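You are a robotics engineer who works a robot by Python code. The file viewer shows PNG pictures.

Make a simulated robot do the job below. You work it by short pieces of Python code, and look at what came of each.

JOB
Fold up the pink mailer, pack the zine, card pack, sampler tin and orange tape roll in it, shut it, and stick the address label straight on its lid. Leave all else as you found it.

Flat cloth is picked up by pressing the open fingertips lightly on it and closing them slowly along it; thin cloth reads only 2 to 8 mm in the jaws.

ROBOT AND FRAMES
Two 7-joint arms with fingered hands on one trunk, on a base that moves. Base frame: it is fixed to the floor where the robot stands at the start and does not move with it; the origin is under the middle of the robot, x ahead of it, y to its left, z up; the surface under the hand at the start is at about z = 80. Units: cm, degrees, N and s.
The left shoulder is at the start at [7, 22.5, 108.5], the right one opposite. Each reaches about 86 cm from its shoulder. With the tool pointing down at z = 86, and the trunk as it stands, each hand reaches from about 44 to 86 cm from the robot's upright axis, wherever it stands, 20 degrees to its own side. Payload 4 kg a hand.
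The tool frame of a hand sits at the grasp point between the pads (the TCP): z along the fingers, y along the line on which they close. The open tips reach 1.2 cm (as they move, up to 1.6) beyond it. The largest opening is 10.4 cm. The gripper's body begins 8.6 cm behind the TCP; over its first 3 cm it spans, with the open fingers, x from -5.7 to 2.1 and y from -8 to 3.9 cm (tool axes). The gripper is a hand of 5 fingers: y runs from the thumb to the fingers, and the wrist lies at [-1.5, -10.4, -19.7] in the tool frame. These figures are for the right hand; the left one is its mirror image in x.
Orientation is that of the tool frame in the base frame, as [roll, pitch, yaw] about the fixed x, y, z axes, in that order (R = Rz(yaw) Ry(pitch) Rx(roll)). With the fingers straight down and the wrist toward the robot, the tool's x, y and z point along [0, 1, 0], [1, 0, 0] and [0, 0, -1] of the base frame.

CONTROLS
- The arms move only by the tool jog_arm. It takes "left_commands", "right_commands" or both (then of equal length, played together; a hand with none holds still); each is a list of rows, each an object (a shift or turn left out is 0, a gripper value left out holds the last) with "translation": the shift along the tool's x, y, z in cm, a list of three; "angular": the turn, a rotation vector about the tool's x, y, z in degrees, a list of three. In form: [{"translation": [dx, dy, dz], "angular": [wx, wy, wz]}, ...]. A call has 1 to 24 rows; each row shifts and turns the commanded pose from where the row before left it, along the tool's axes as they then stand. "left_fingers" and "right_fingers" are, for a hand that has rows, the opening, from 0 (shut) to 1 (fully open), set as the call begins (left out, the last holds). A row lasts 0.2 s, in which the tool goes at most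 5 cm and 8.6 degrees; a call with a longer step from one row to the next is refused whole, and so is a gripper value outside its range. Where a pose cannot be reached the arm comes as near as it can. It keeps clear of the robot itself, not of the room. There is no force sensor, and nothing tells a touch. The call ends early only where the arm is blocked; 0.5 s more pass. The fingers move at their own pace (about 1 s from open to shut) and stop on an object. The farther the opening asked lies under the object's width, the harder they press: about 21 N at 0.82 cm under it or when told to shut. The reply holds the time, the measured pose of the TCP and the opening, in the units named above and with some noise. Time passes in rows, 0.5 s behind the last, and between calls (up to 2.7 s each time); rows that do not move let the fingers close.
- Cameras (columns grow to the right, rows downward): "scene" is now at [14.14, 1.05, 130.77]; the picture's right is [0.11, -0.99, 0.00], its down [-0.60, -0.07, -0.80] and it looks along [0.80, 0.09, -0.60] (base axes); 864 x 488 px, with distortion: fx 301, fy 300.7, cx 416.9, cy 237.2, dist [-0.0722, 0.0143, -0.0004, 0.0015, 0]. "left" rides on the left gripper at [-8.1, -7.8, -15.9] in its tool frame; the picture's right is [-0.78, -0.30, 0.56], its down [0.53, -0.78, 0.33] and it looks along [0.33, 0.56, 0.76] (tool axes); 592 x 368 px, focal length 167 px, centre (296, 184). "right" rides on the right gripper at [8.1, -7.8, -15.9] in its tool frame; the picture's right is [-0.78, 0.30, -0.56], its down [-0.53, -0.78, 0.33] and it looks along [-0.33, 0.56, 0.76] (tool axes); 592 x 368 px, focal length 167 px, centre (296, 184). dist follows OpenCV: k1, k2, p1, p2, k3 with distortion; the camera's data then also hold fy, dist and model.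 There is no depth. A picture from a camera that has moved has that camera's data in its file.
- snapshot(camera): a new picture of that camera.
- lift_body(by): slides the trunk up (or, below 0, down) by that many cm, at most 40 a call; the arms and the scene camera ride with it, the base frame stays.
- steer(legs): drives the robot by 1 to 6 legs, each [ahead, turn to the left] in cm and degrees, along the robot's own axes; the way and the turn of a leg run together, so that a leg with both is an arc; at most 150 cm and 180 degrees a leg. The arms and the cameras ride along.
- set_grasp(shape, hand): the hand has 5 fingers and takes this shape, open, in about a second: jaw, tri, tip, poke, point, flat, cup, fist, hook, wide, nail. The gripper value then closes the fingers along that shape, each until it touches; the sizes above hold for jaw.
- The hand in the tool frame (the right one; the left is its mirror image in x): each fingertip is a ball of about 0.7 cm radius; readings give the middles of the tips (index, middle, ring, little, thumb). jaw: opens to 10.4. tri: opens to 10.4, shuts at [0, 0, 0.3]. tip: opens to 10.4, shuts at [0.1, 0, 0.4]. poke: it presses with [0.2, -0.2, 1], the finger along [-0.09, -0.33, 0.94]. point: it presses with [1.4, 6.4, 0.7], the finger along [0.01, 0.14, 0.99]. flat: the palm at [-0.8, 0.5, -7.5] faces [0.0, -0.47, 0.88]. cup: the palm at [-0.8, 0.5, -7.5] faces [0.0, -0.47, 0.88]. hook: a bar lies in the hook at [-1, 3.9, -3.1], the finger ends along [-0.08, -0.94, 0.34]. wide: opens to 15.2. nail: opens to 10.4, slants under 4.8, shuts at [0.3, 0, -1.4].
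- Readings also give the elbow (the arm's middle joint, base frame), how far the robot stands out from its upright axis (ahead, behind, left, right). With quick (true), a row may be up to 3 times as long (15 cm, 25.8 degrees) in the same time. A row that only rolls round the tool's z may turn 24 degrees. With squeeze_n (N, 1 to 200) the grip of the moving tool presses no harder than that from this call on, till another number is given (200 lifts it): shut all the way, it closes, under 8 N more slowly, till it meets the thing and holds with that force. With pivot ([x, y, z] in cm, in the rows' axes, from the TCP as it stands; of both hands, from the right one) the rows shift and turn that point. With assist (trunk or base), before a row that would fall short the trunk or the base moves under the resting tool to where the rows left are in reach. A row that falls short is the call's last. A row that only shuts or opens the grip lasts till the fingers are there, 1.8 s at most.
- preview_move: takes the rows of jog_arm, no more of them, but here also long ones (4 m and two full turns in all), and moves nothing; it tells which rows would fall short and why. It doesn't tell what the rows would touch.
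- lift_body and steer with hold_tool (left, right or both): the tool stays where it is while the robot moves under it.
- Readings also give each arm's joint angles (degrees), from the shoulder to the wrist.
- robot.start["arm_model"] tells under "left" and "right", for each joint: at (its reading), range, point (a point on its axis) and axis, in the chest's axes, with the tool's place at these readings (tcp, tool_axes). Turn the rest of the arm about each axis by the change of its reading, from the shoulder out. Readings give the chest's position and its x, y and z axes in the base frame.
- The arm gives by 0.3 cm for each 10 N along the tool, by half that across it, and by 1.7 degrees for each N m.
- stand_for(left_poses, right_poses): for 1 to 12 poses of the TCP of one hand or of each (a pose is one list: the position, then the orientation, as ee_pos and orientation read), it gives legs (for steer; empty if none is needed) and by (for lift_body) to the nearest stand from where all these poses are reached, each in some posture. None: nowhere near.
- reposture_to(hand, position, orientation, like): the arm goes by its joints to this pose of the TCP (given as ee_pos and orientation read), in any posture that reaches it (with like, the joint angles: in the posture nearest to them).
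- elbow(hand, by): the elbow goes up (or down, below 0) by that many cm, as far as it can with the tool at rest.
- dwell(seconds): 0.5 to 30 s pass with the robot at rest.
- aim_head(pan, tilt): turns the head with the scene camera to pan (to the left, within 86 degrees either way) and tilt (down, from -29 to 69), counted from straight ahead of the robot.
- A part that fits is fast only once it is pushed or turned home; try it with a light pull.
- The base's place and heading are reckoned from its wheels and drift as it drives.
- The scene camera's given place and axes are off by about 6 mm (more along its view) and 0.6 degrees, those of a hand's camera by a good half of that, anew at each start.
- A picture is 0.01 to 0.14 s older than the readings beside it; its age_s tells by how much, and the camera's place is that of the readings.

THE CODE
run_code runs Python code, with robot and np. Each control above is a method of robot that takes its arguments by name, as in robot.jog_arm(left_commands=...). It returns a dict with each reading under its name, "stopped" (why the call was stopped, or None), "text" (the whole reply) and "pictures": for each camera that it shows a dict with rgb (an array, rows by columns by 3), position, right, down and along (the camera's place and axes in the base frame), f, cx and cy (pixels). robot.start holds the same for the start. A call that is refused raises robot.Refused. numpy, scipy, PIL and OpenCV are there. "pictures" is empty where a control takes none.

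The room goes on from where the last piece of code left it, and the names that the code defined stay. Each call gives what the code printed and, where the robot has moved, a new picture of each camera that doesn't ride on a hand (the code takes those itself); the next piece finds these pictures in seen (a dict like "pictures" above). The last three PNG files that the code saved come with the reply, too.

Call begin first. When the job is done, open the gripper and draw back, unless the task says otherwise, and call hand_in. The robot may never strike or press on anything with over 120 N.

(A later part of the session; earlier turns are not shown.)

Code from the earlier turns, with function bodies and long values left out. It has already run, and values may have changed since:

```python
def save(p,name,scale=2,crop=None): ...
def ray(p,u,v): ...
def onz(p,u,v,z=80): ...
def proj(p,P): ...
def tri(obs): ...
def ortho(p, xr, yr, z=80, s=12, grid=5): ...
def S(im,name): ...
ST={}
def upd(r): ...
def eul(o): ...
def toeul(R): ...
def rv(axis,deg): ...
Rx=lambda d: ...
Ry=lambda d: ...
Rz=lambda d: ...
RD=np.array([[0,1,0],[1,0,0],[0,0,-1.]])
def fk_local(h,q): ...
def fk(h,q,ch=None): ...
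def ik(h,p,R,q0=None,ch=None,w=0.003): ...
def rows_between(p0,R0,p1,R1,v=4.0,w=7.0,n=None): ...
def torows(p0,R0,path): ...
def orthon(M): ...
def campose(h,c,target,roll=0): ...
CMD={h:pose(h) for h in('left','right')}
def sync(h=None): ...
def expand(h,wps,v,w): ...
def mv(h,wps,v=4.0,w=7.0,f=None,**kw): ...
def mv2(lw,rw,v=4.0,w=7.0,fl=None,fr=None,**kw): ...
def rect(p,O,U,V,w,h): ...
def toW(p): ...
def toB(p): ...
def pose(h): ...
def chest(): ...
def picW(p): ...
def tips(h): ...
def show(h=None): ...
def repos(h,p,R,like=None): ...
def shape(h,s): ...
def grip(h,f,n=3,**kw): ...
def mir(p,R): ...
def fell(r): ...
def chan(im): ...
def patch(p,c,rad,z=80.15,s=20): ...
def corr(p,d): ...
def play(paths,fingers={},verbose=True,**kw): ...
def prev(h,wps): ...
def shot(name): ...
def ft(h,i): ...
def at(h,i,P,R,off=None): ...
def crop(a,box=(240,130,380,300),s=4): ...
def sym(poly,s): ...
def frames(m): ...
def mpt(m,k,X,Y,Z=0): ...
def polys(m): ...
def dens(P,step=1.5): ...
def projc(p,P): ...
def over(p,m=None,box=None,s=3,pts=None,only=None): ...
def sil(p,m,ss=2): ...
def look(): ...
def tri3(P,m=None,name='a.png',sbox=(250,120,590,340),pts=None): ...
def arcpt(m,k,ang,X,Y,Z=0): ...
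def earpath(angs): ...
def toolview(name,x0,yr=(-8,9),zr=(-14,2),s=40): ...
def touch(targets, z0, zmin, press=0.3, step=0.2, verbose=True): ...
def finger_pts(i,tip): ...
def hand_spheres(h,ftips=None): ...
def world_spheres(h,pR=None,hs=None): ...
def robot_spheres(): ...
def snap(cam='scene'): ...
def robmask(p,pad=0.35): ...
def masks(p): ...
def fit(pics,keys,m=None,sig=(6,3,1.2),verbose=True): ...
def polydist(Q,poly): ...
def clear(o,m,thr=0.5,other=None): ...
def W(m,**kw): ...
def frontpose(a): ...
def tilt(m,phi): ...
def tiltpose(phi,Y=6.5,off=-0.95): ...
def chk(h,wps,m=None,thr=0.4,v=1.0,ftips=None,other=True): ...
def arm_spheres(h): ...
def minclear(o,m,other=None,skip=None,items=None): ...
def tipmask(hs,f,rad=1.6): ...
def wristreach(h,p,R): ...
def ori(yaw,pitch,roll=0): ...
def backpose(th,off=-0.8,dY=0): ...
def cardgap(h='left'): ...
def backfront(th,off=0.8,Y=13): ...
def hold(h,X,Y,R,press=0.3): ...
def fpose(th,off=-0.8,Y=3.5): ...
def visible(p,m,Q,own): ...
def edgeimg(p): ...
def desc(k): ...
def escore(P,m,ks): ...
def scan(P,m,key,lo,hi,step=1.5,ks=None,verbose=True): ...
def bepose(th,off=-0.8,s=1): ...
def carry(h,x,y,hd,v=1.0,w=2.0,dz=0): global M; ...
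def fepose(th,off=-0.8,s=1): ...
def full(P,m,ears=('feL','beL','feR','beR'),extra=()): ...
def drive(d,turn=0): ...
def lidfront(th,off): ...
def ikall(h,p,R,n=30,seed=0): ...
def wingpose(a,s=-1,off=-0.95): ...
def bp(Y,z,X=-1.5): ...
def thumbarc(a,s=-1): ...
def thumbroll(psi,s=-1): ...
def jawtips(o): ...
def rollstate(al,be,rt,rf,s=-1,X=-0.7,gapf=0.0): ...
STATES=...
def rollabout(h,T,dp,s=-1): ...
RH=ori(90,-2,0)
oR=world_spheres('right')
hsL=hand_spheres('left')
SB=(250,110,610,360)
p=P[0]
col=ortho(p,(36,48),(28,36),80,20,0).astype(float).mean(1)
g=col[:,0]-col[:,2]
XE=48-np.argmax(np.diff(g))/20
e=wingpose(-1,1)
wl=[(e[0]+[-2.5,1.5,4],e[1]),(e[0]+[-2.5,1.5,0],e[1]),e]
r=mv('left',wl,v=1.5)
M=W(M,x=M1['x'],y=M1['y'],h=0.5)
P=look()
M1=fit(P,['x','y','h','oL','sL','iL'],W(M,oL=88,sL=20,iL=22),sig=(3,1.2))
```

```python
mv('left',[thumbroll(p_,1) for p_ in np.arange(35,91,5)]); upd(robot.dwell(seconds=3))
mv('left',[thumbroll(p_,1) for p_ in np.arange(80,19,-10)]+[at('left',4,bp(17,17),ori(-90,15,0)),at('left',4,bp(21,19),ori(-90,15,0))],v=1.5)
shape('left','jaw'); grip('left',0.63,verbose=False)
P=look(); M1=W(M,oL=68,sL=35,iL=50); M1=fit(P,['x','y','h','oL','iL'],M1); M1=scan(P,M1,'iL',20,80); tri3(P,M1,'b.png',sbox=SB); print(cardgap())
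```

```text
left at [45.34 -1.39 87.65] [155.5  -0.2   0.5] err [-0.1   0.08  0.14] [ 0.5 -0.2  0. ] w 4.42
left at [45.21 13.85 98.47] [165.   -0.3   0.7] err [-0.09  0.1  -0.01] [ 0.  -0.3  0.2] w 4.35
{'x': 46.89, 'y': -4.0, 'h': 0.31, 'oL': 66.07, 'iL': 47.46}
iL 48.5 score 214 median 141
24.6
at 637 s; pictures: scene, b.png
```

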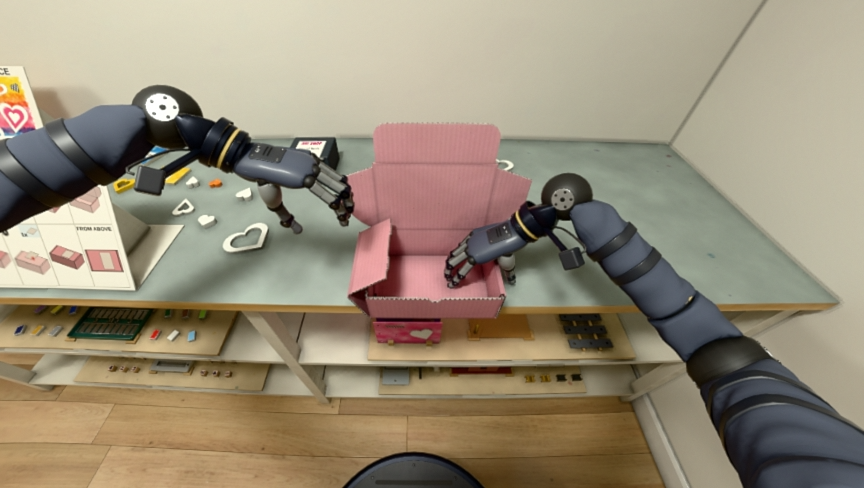

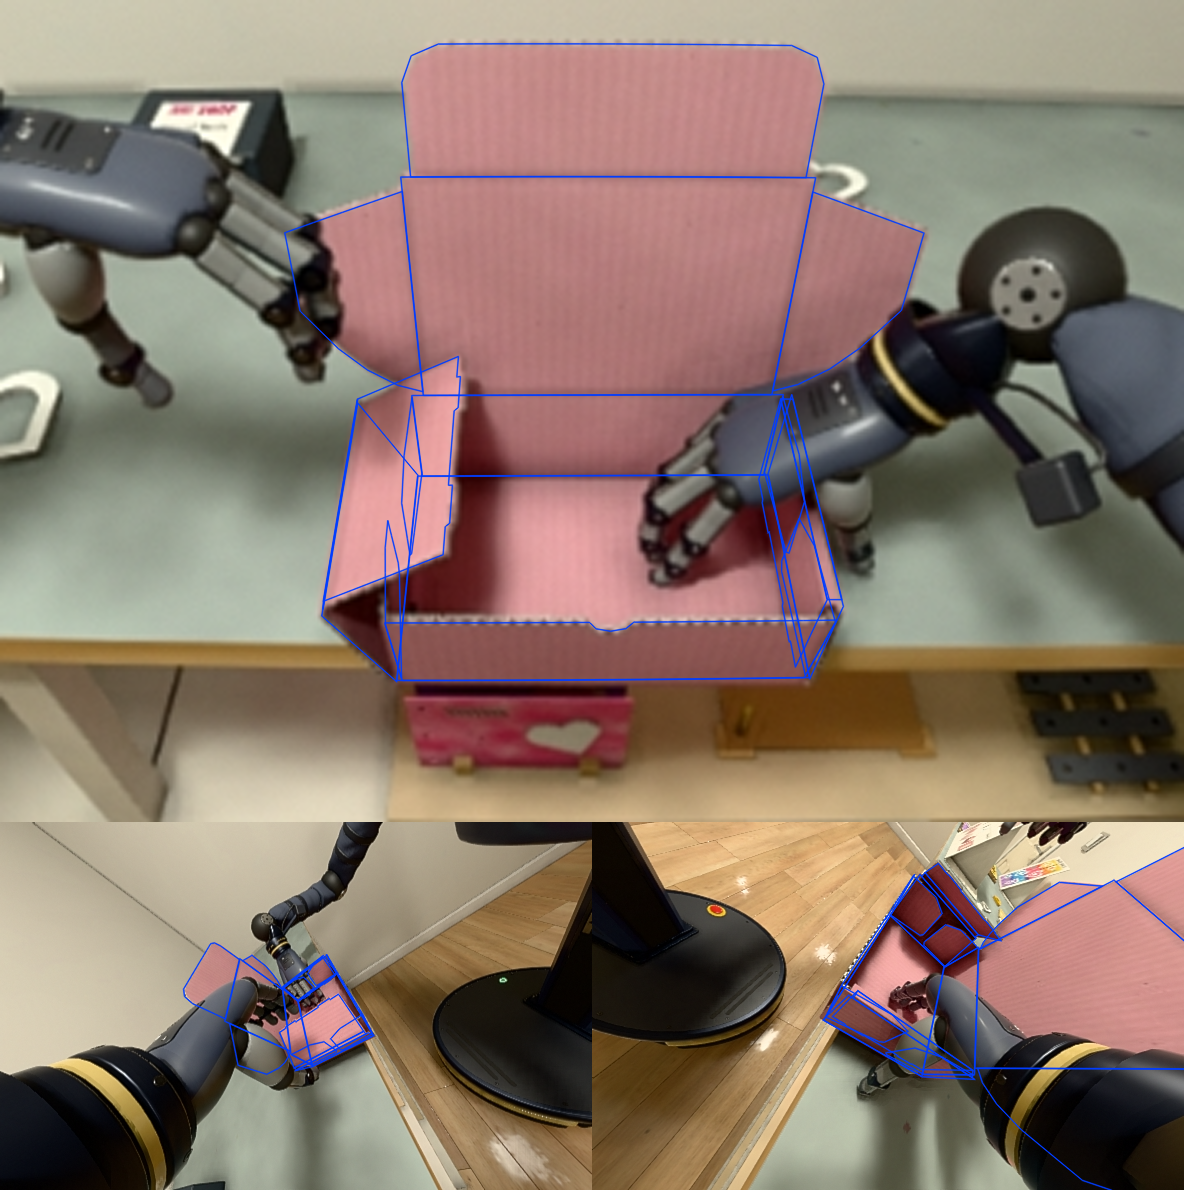

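```python
M=M1; RM=Rz(M['h'])
STATES[0]=(66,84,5.6,5.3,0.5)
pR,o,m,pitch=rollstate(*STATES[0][:4],s=1,gapf=0.5)
wl=[(pR[0]+[0,4,4],pR[1]),(pR[0]+[0,1,1],pR[1]),pR]
t=prev('left',wl+[rollstate(*st[:4],s=1,gapf=st[4])[0] for st in STATES]); print(chk('left',wl,thr=0.2),t,pitch)
if 'short' not in t:
    mv('left',wl,v=2,w=6,f=o); show('left'); print(cardgap())
    for st in STATES[1:8]:
        pR,o,m,pitch=rollstate(*st[:4],s=1,gapf=st[4]); mv('left',[pR],v=0.6,w=4,f=o,verbose=False)
        print(st,ST['left_width'],pose('left')[0]-pR[0])
    P=look(); M=fit(P,['x','y','h','back'],m,sig=(3,1.2)); RM=Rz(M['h']); tri3(P,M,'a.png',sbox=SB)
    save(P[2],'b.png',4,(172,20,392,220))
```

```text
{'oL:thumb': -0.1} every row is in reach 57.485659927883326
left at [45.95  8.9  88.16] [122.6   0.    0.4] err [-0.17  0.16 -0.22] [0.1 0.  0.1] w 6.47
left [45.95  8.9  88.16] [122.6   0.    0.4] w 6.47 jaw q [ 32.6  46.5 -42.7  91.9 149.6 -59.9 -92.4] elb [19.78 45.04 91.16]
18.5
(80, 87, 5.6, 5.4, 0.6) 6.63 [-0.09  0.14 -0.1 ]
(90, 92, 5.4, 5.4, 0) 6.38 [-0.01  0.09 -0.15]
(90, 107, 4.8, 5.4, 0) 5.08 [-0.09  0.23 -0.07]
(90, 122, 4.1, 5.4, 0) 5.13 [-0.09  0.16 -0.02]
(90, 137, 3.5, 5.4, 0) 4.28 [ 0.01  0.2  -0.01]
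(90, 150, 3.0, 5.4, 0) 3.45 [-0.2   0.23  0.13]
(90, 161, 2.7, 5.4, 0) 2.92 [-0.01  0.33  0.15]
{'x': 47.0, 'y': -4.12, 'h': 0.05, 'back': 89.73}
at 647 s; pictures: scene, a.png, b.png
```

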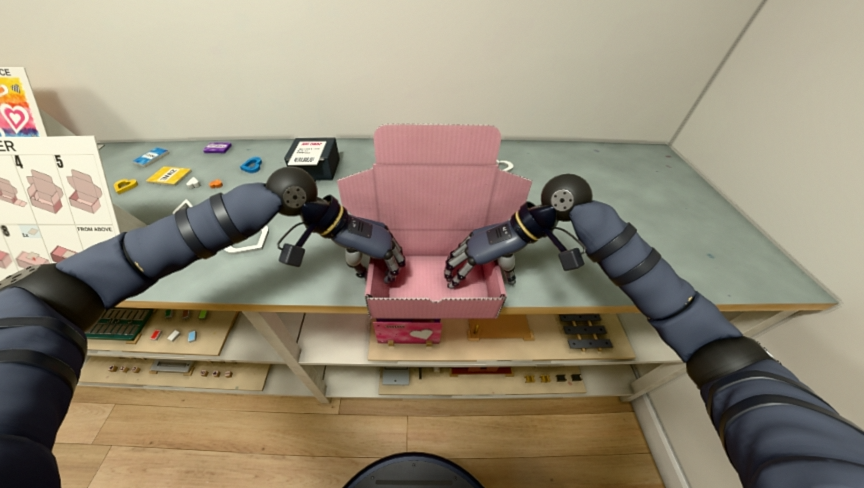

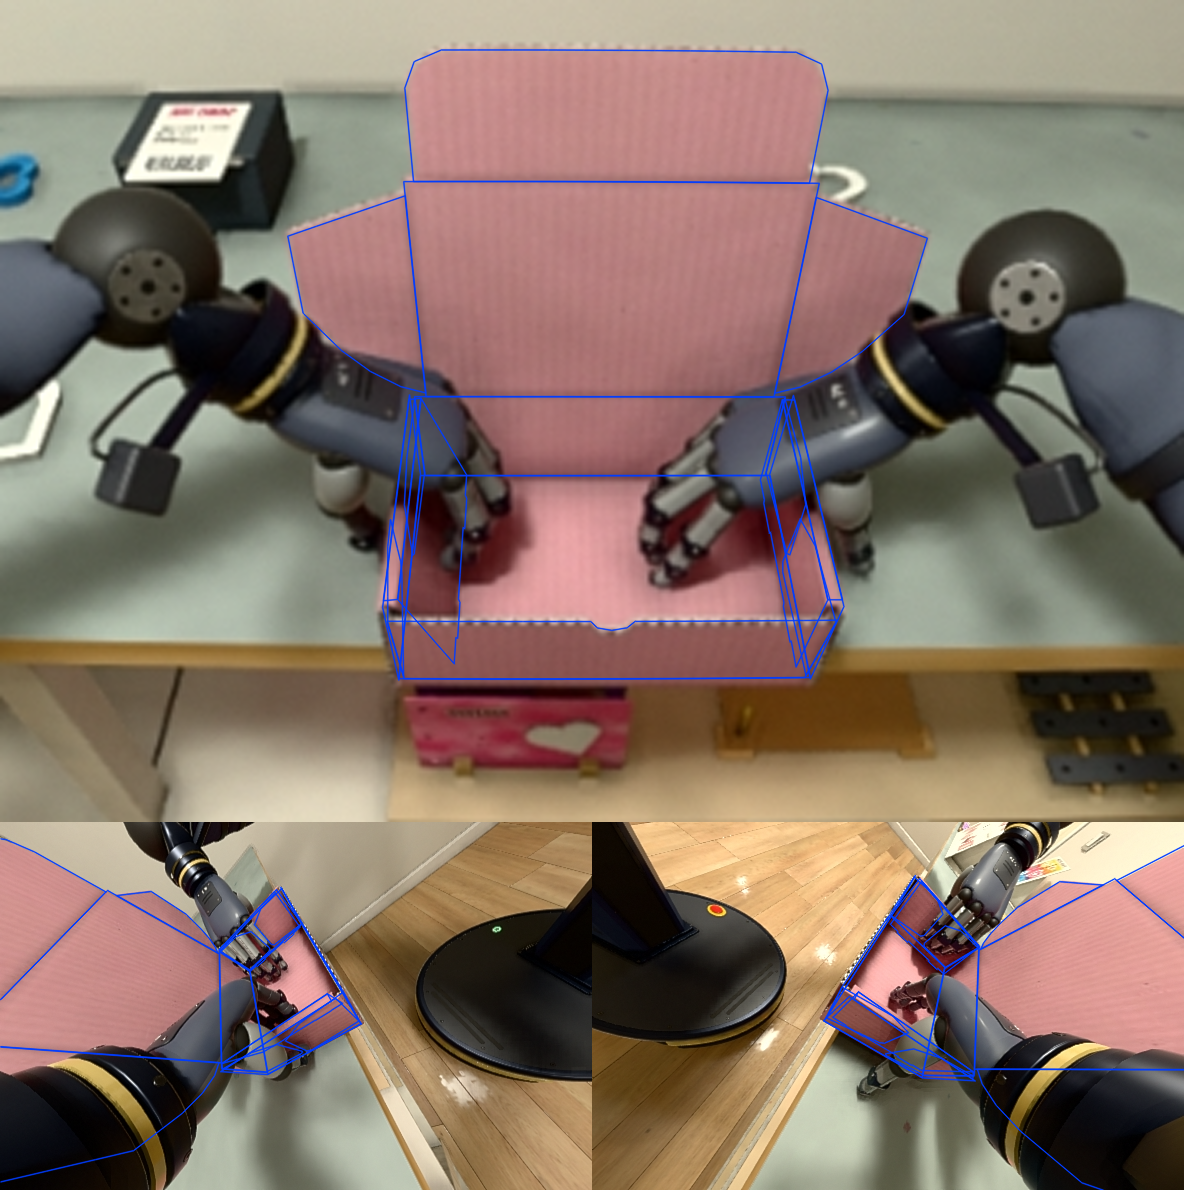

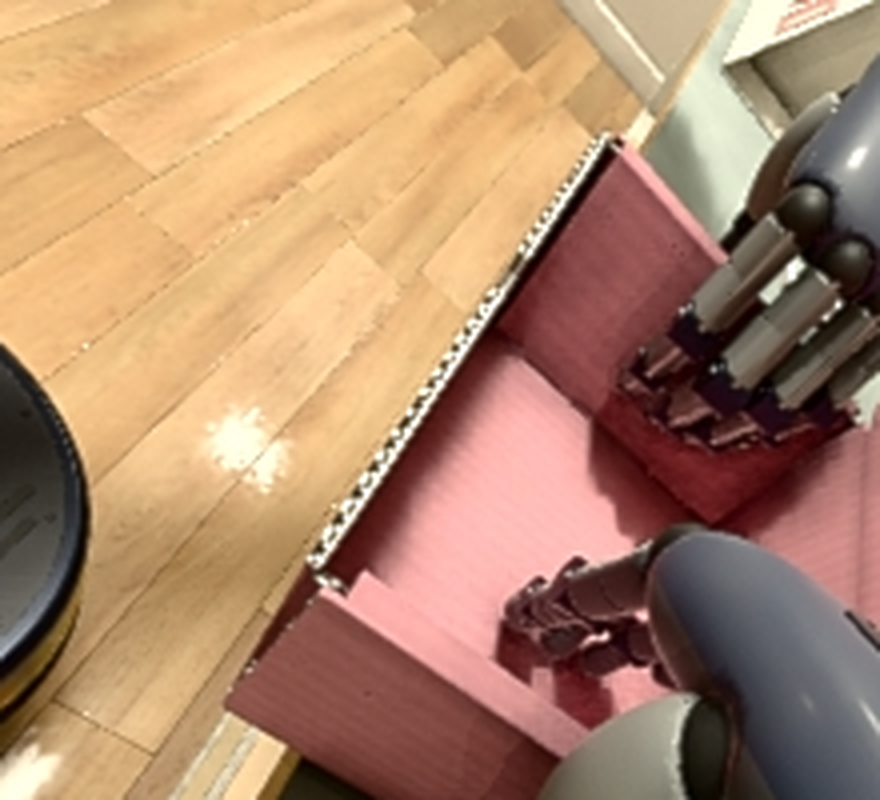

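```python
pR,o,m,pitch=rollstate(*STATES[8][:4],s=1); mv('left',[pR],v=0.4,w=4,f=o-0.03); upd(robot.dwell(seconds=1.5))
Rq=ori(-90,0,0); pq=bp(10.5,2.25,-0.7)
grip('left',0.4,verbose=False)
mv('left',[(pq,Rq)],v=0.7)
grip('left',0.0,n=6); print(ST['left_fingertips'])
T=tips('left')[4]; k=0
while ST['left_width']>1.0 and k<3:
    mv('left',[rollabout('left',T,4,1)],w=1.5); k+=1
if k: mv('left',[rollabout('left',T,-4*k,1)],w=2)
grip('left',0.35,verbose=False)
p=CMD['left'][0]
mv('left',[(p+[0,0,11],),(p+[-1,5,15],)],v=2,verbose=False)
P=look(); M=fit(P,['x','y','h','back','oL'],W(M,oL=90,sL=90,iL=90),sig=(3,1.2)); tri3(P,M,'b.png',sbox=SB); save(P[2],'c.png',4,(172,20,392,220))
```

```text
left at [46.14  6.67 83.32] [-179.6   -0.3    0. ] err [-0.15  0.03  0.41] [-0.3 -0.3 -0. ] w 2.55
left at [46.24  6.61 82.38] [-179.7   -0.2    0. ] err [-0.05  0.23 -0.02] [ 0.3 -0.2 -0. ] w 4.1
left at [46.22  6.75 82.2 ] [-179.7   -0.2   -0.1] err [-0.07  0.37 -0.2 ] [ 0.3 -0.2 -0.1] w 2.56
[[-0.56, 2.11, 0.29], [1.07, 2.2, 0.34], [2.69, 2.09, -0.07], [4.27, 2.2, -1.21], [-0.03, -1.39, 0.23]]
left at [46.24  6.92 82.06] [176.4  -0.3  -0.1] err [-0.05  0.51 -0.46] [ 0.4 -0.3 -0.1] w 2.52
left at [46.19  6.89 82.28] [172.5   0.   -0.3] err [-0.1   0.43 -0.36] [ 0.5 -0.  -0.3] w 2.47
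left at [46.28  6.9  82.46] [168.8   0.2   0.1] err [-0.01  0.4  -0.3 ] [0.8 0.2 0.1] w 2.47
left at [46.11  6.76 82.31] [179.9  -0.3   0.2] err [-0.18  0.39 -0.09] [-0.1 -0.3  0.2] w 2.16
{'x': 46.98, 'y': -4.32, 'h': 0.5, 'back': 89.61, 'oL': 86.89}
at 663 s; pictures: scene, b.png, c.png
```

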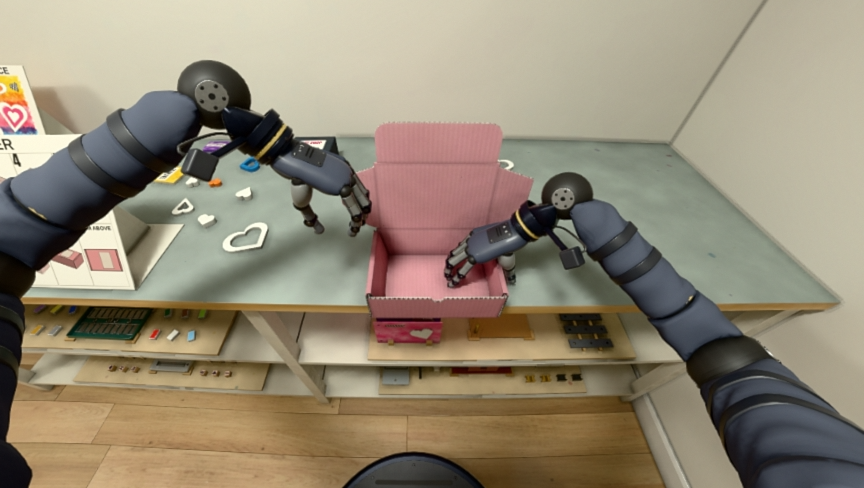

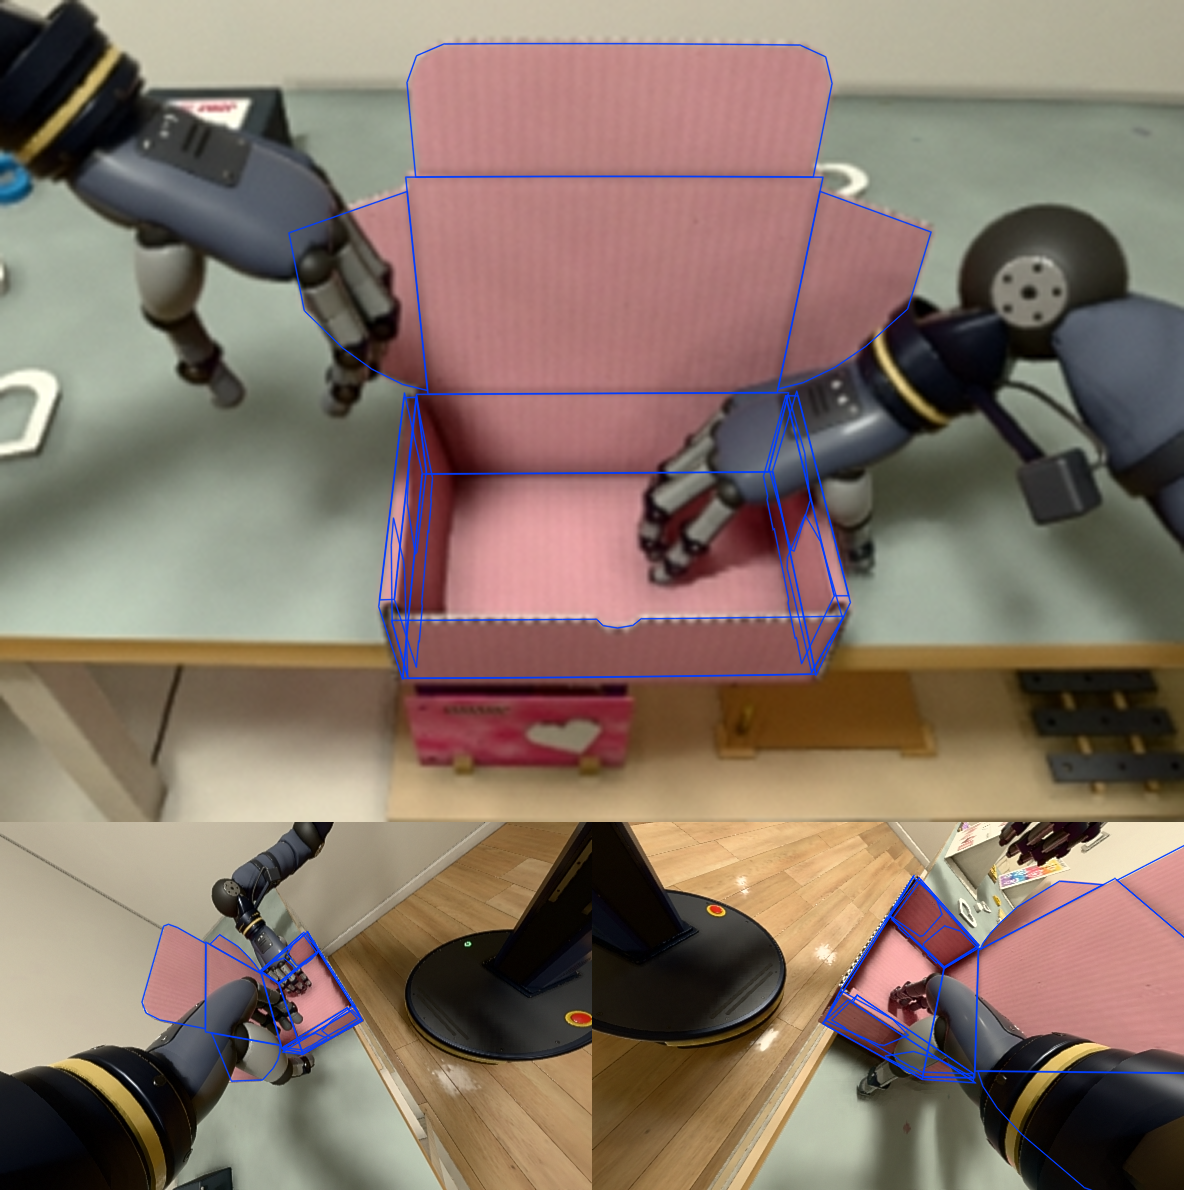

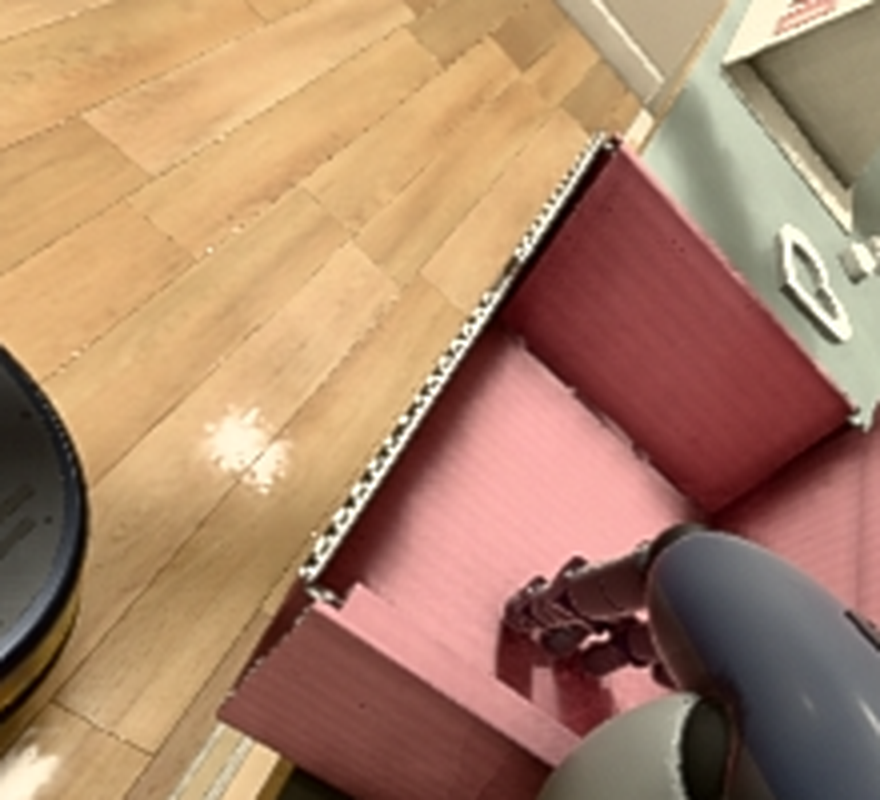

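```python
RM=Rz(M['h']); Rq=ori(-90,0,0); pq=bp(10.75,1.6,-0.7)
grip('left',0.45,verbose=False)
mv('left',[(pq+[0,0,10],Rq),(pq,Rq)],v=2)
grip('left',0.0,n=6); print(ST['left_fingertips'])
for rep in range(3):
    if ST['left_width']<1.0: break
    T=tips('left')[4]
    mv('left',[rollabout('left',T,9,1)],w=2); upd(robot.dwell(seconds=2))
    mv('left',[rollabout('left',T,-9,1)],w=2)
    if ST['left_width']<1.0: break
    grip('left',0.4,verbose=False); grip('left',0.0,n=5)
P=look(); save(P[2],'c.png',4,(172,20,392,220))
```

```text
left at [46.    6.64 81.74] [-179.9   -0.1    0.5] err [-0.19  0.21 -0.01] [ 0.1 -0.1  0. ] w 4.51
left at [46.13  6.78 81.54] [-179.6   -0.1    0.5] err [-0.06  0.35 -0.21] [ 0.4 -0.1  0. ] w 1.17
[[-0.56, 1.07, 0.31], [1.12, 1.18, 0.28], [2.72, 1.17, -0.08], [4.27, 1.32, -1.31], [0.08, -0.87, 0.04]]
left at [46.1   6.79 81.68] [171.9   0.    0.2] err [-0.09  0.3  -0.26] [ 0.9  0.  -0.3] w 1.04
left at [46.2   6.73 81.55] [180.   -0.2   0.3] err [ 0.01  0.31 -0.2 ] [ 0.  -0.2 -0.2] w 0.93
at 676 s; pictures: scene, c.png
```

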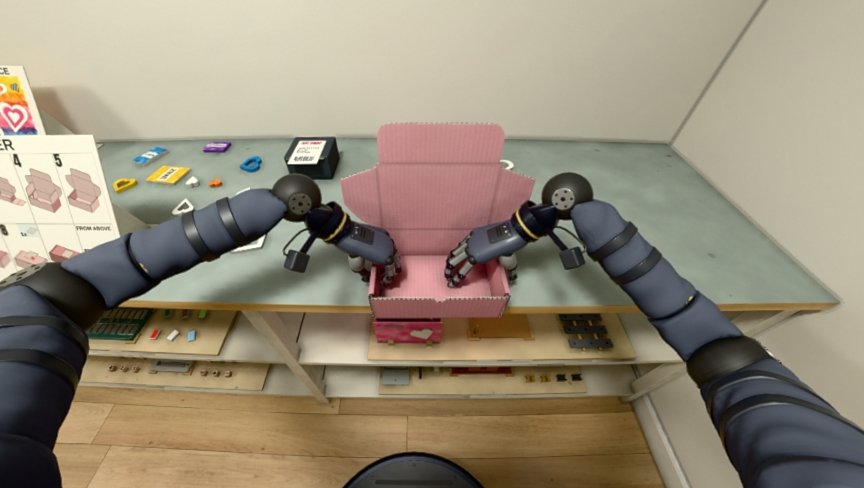

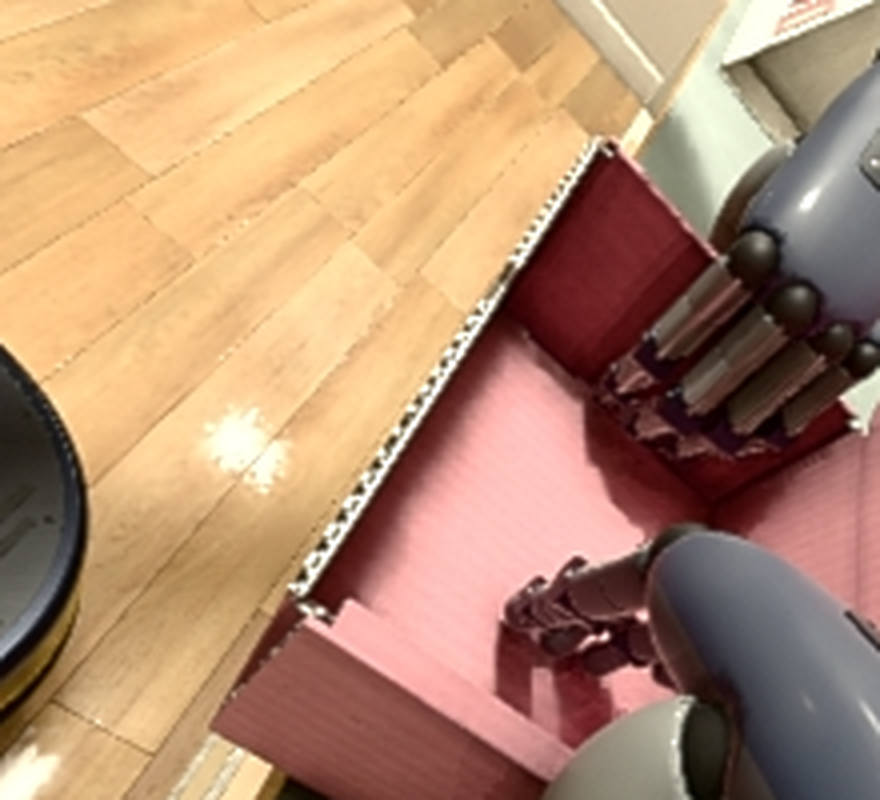

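```python
grip('left',0.35,verbose=False)
p=CMD['left'][0]
mv('left',[(p+[0,0,12],),(p+[-1,12,18],)],v=2.5,verbose=False)
P=look(); save(P[2],'c.png',4,(172,20,392,220))
p=CMD['right'][0]
mv('right',[(p+[0,-0.3,3],),(p+[0,-0.3,12],),(p+[-1,-8,17],)],v=2.5,verbose=False)
P=look(); M=fit(P,['x','y','h','back','lid','oL','oR'],sig=(3,1.2)); M=scan(P,M,'front',75,100,step=1,ks=['front']); M.update(feL=90,feR=90,beL=90,beR=90); RM=Rz(M['h']); tri3(P,None,'b.png',sbox=(330,170,550,340))
```

```text
{'x': 46.86, 'y': -4.6, 'h': 0.35, 'back': 89.52, 'lid': -3.98, 'oL': 88.56, 'oR': 87.69}
front 86.0 score 408 median 326
at 687 s; pictures: scene, c.png, b.png
```

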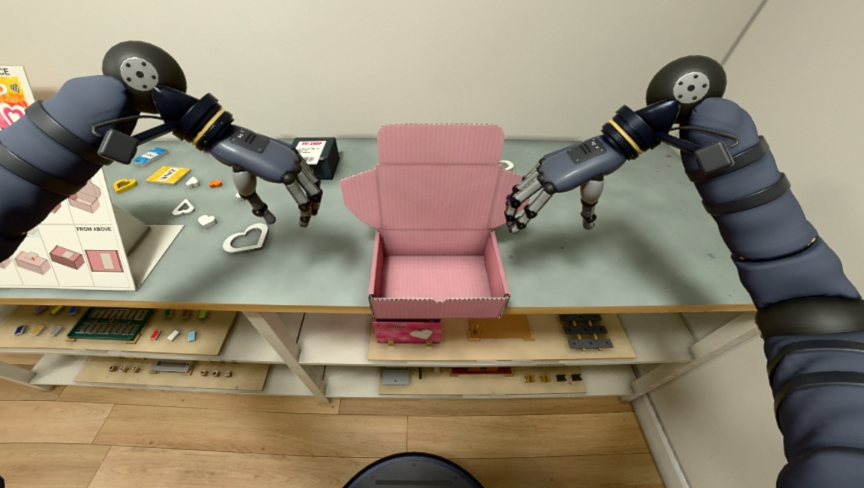

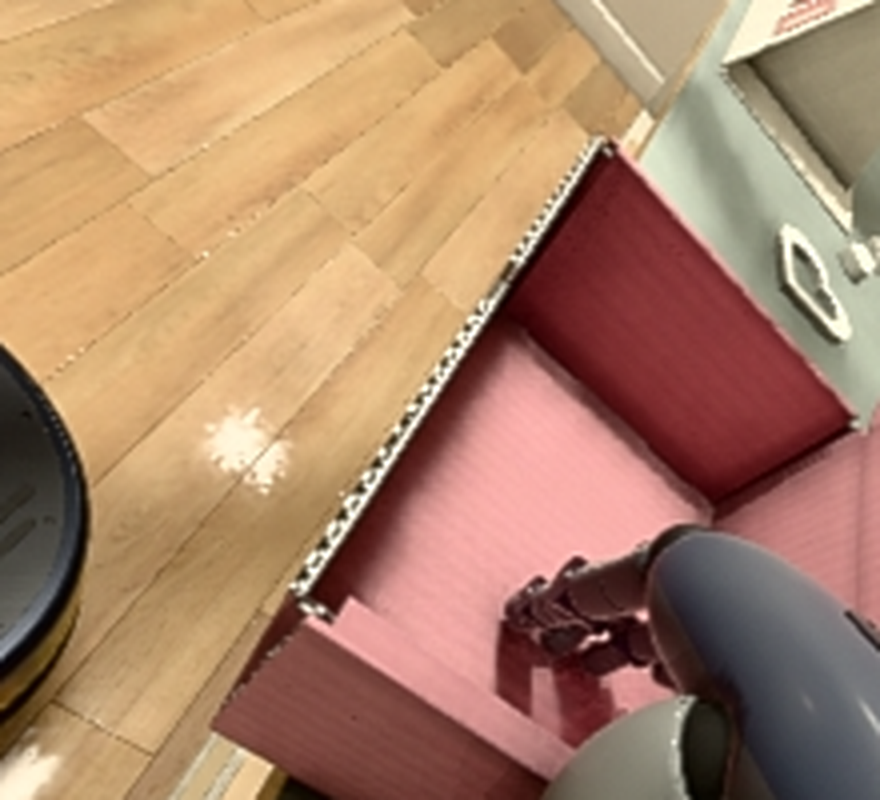

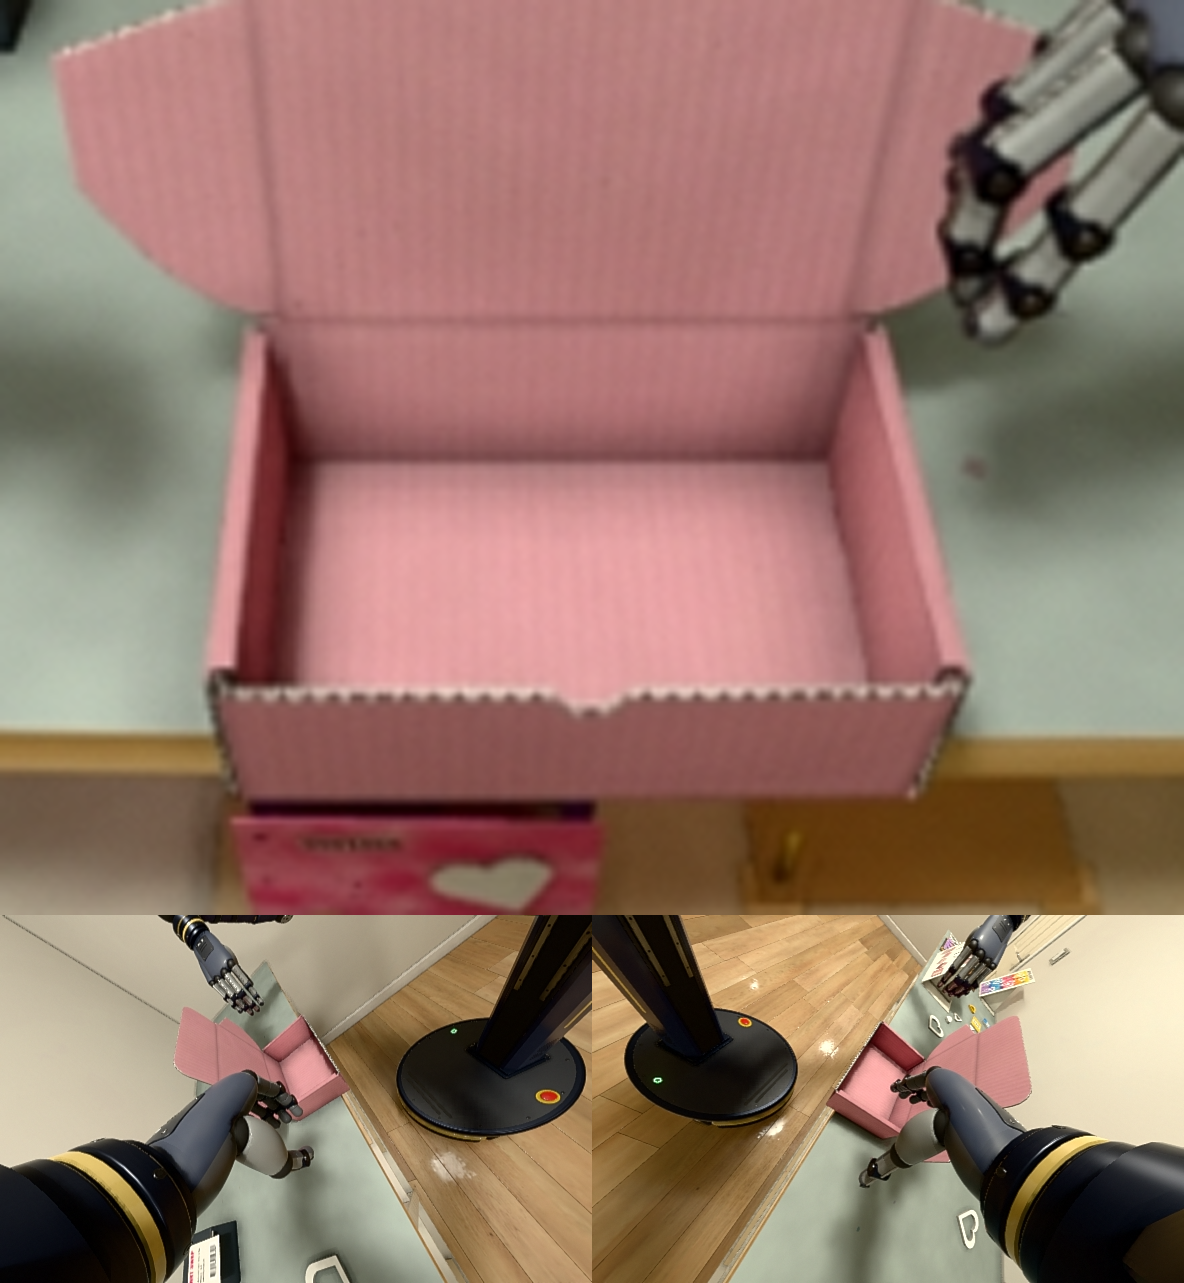

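```python
s=P[0]
for u,v in[(830,462),(868,678),(297,462),(277,678)]:
    q=onz(s,330+(u+.5)/5.382-.5,170+(v+.5)/5.382-.5,80.28); print(RM.T@(q-[M['x'],M['y'],80]))
grip('right',0.35,verbose=False)
a=bp(11.1,5,-0.7); b=bp(-11.1,5,-0.7)
mv2([(a+[0,0,9],ori(-90,0,0)),(a,)],[(b+[0,0,9],ori(90,0,0)),(b,)],v=2.5)
play({'left':[CMD['left']]*5,'right':[CMD['right']]*5},{'left':0,'right':0},squeeze_n=6)
d=np.array([8.0,0,0])
print(prev('left',[(CMD['left'][0]+d,)]),prev('right',[(CMD['right'][0]+d,)]))
mv2([(CMD['left'][0]+d,)],[(CMD['right'][0]+d,)],v=1)
play({'left':[CMD['left']]*4,'right':[CMD['right']]*4},{'left':0.35,'right':0.35},squeeze_n=200,verbose=False)
mv2([(CMD['left'][0]+[0,0,9],),(np.array([46,18,112.]),Rz(-30)@RD)],[(CMD['right'][0]+[0,0,9],),(np.array([46,-26,112.]),Rz(30)@RD)],v=3,verbose=False)
P=look(); M=fit(P[:1],['x','y','h','back'],W(M,x=M['x']+8)); RM=Rz(M['h']); show()
```

```text
[  6.98 -11.     0.28]
[ -3.1  -10.76   0.28]
[ 7.09 10.34  0.28]
[-2.93 10.45  0.28]
left at [45.97  6.64 85.03] [-179.7   -0.3    0.4] err [-0.12  0.14 -0.12] [ 0.3 -0.3  0. ] w 3.74
right at [ 46.21 -15.73  85.38] [ 179.9   -0.5 -179.8] err [-0.01 -0.02  0.23] [ 0.1  0.5 -0.2] w 3.67
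left at [45.99  6.52 85.12] [-179.8   -0.2    0.1] err [-0.1   0.02 -0.03] [ 0.2 -0.2 -0.3] w 0.78
right at [ 46.17 -15.71  85.39] [ 179.9   -0.3 -179.5] err [-0.05 -0.01  0.24] [0.1 0.3 0.1] w 0.41
every row is in reach every row is in reach
left at [53.96  6.58 85.11] [-179.8   -0.1    0.1] err [-0.13  0.08 -0.04] [ 0.2 -0.1 -0.3] w 0.78
right at [ 54.38 -15.73  85.31] [ 179.8   -0.3 -179.4] err [ 0.15 -0.03  0.16] [0.2 0.3 0.2] w 0.41
{'x': 54.67, 'y': -4.57, 'h': 0.09, 'back': 88.58}
left [ 45.88  17.91 111.94] [179.8  -0.2  59.8] w 3.64 jaw q [104.5  55.5 -65.5 113.3  93.4 -87.7  31. ] elb [ 24.93  48.14 115.96]
right [ 46.21 -26.02 111.98] [179.8  -0.4 120.1] w 3.42 jaw q [  81.9   55.3  -35.2  109.2   88.  -102.    19.1] elb [ 24.87 -49.19 108.61]
at 703 s; pictures: scene
```

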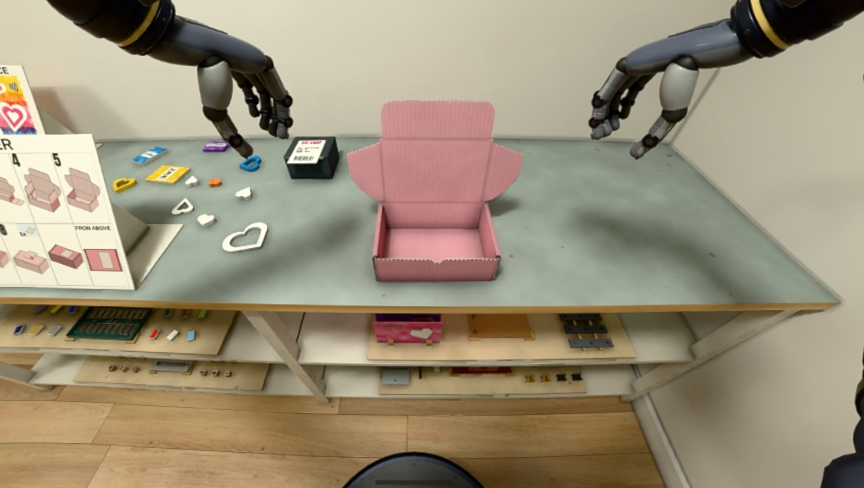

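```python
mv('left',[(np.array([62,30,116.]),Rz(25)@Ry(-25)@RD)]); show('left'); print(cardgap())
upd(robot.aim_head(pan=40,tilt=30))
a=snap(); b=snap('left')
S(ortho(a,(55,110),(15,105),80,14),'a.png'); save(b,'b.png',2.5)
```

```text
left at [ 61.83  30.01 115.89] [154.8   0.1 114.9] err [-0.17  0.01 -0.11] [-0.  -0.2 -0.1] w 3.64
left [ 61.83  30.01 115.89] [154.8   0.1 114.9] w 3.64 jaw q [105.1  50.4 -76.3 101.5  44.7 -92.4  65.9] elb [ 27.32  46.05 117.19]
24.7
at 706 s; pictures: scene, a.png, b.png
```

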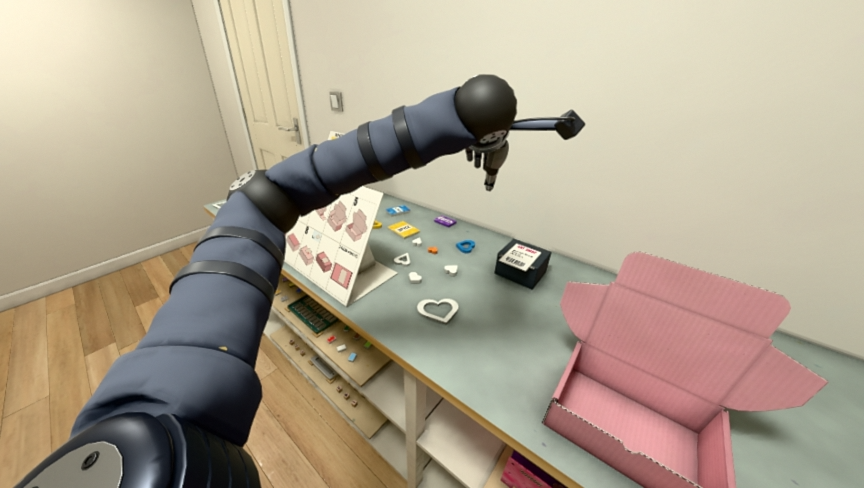

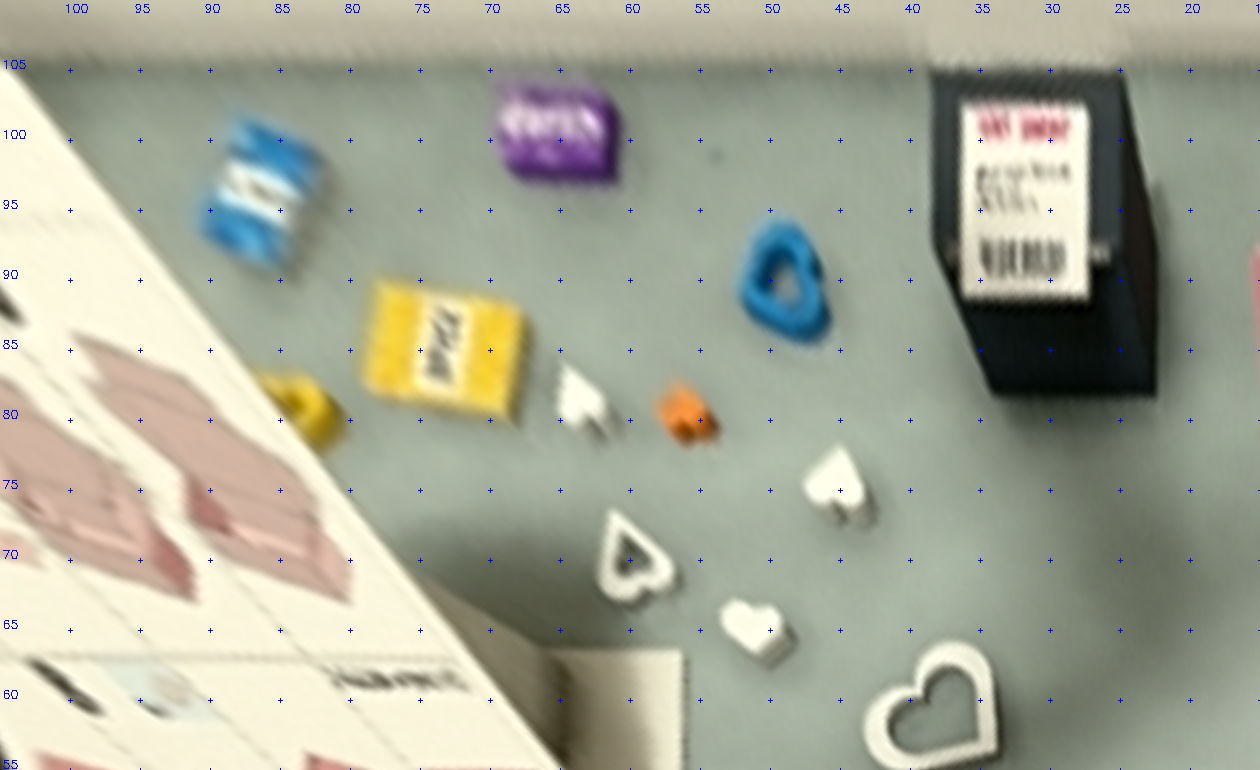

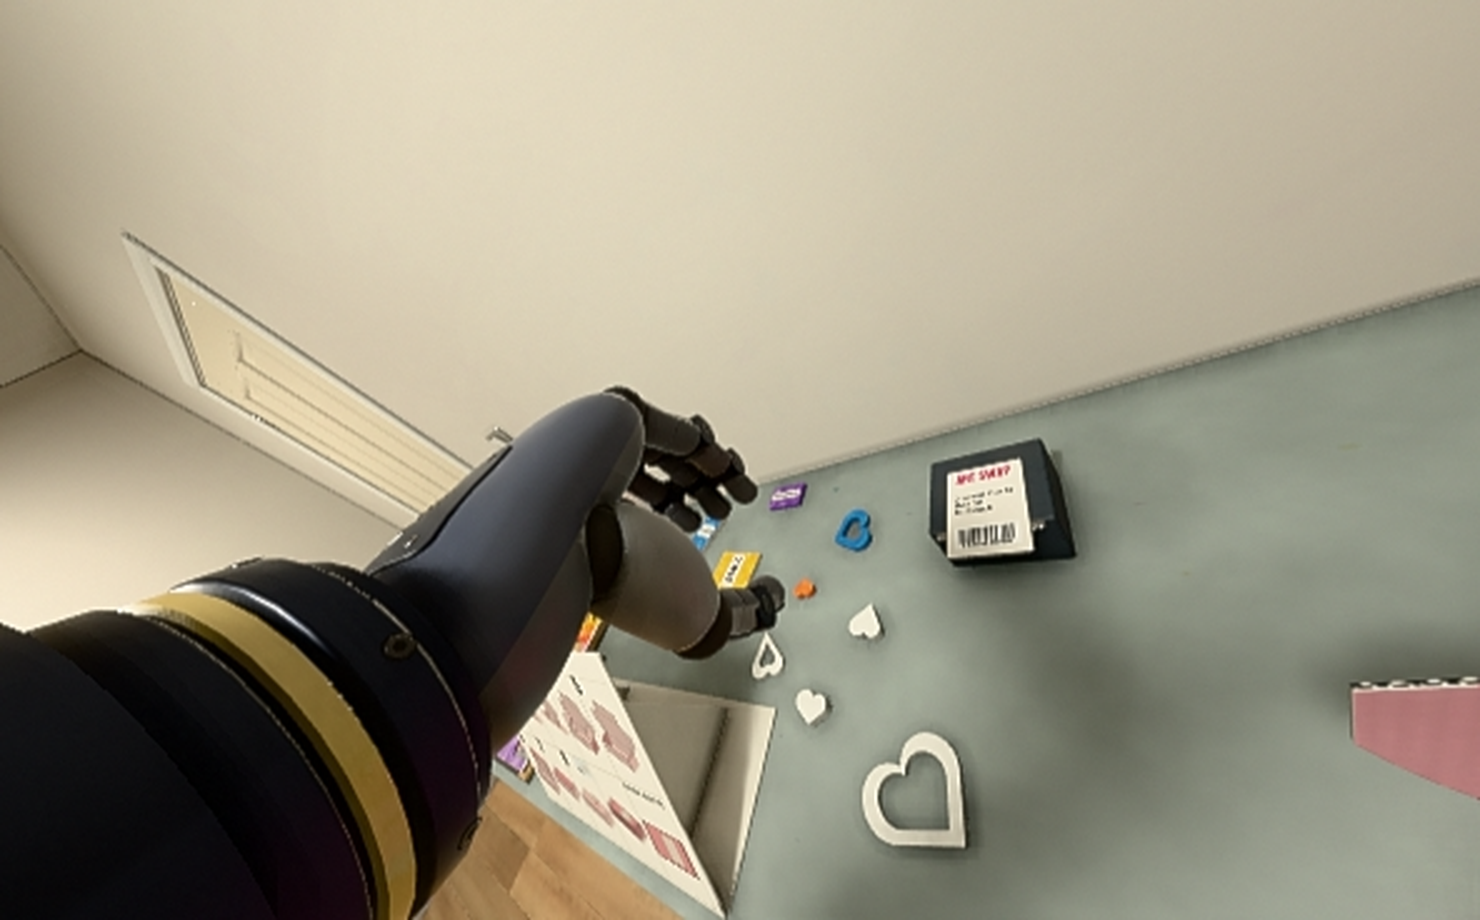

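```python
mv('left',[(np.array([44,22,113.]),Rz(-20)@RD)],verbose=False)
r=upd(robot.lift_body(by=14)); sync(); show(); print(chest()[0])
def base():
    x,y,h=ST['robot x, y, heading']; return toW([x,y,0])[:2],h-7.2
print(base())
r=upd(robot.steer(legs=[[0,75],[44,0]])); sync(); print(r['stopped'],base(),chest()[0]); show()
upd(robot.aim_head(pan=-48,tilt=38))
a=snap(); S(ortho(a,(55,110),(15,105),80,14),'a.png')
```

```text
left [ 43.84  22.07 126.82] [-180.    0.   70.] w 3.64 jaw q [106.3  61.8 -65.1 117.5  92.6 -91.7  38.3] elb [ 22.07  50.48 130.19]
right [ 46.15 -26.02 125.92] [179.9  -0.4 120.1] w 3.42 jaw q [  80.6   55.9  -35.2  110.    87.7 -101.1   19. ] elb [ 24.66 -49.51 123.09]
[ -1.56  -0.29 124.71]
(array([-1.81, -0.38]), -0.20000000000000018)
None (array([10.68, 41.86]), 73.3) [ 10.96  41.98 124.65]
left [  2.52  91.85 127.01] [179.8   0.  143.6] w 3.64 jaw q [106.4  61.7 -65.  117.4  92.7 -91.9  38.3] elb [-30.95  79.35 130.51]
right [ 49.33  80.37 126.06] [ 179.9   -0.2 -166.4] w 3.42 jaw q [  80.9   55.7  -35.4  109.9   87.7 -101.5   19. ] elb [ 65.63  53.4  123.1 ]
at 719 s; pictures: scene, a.png
```

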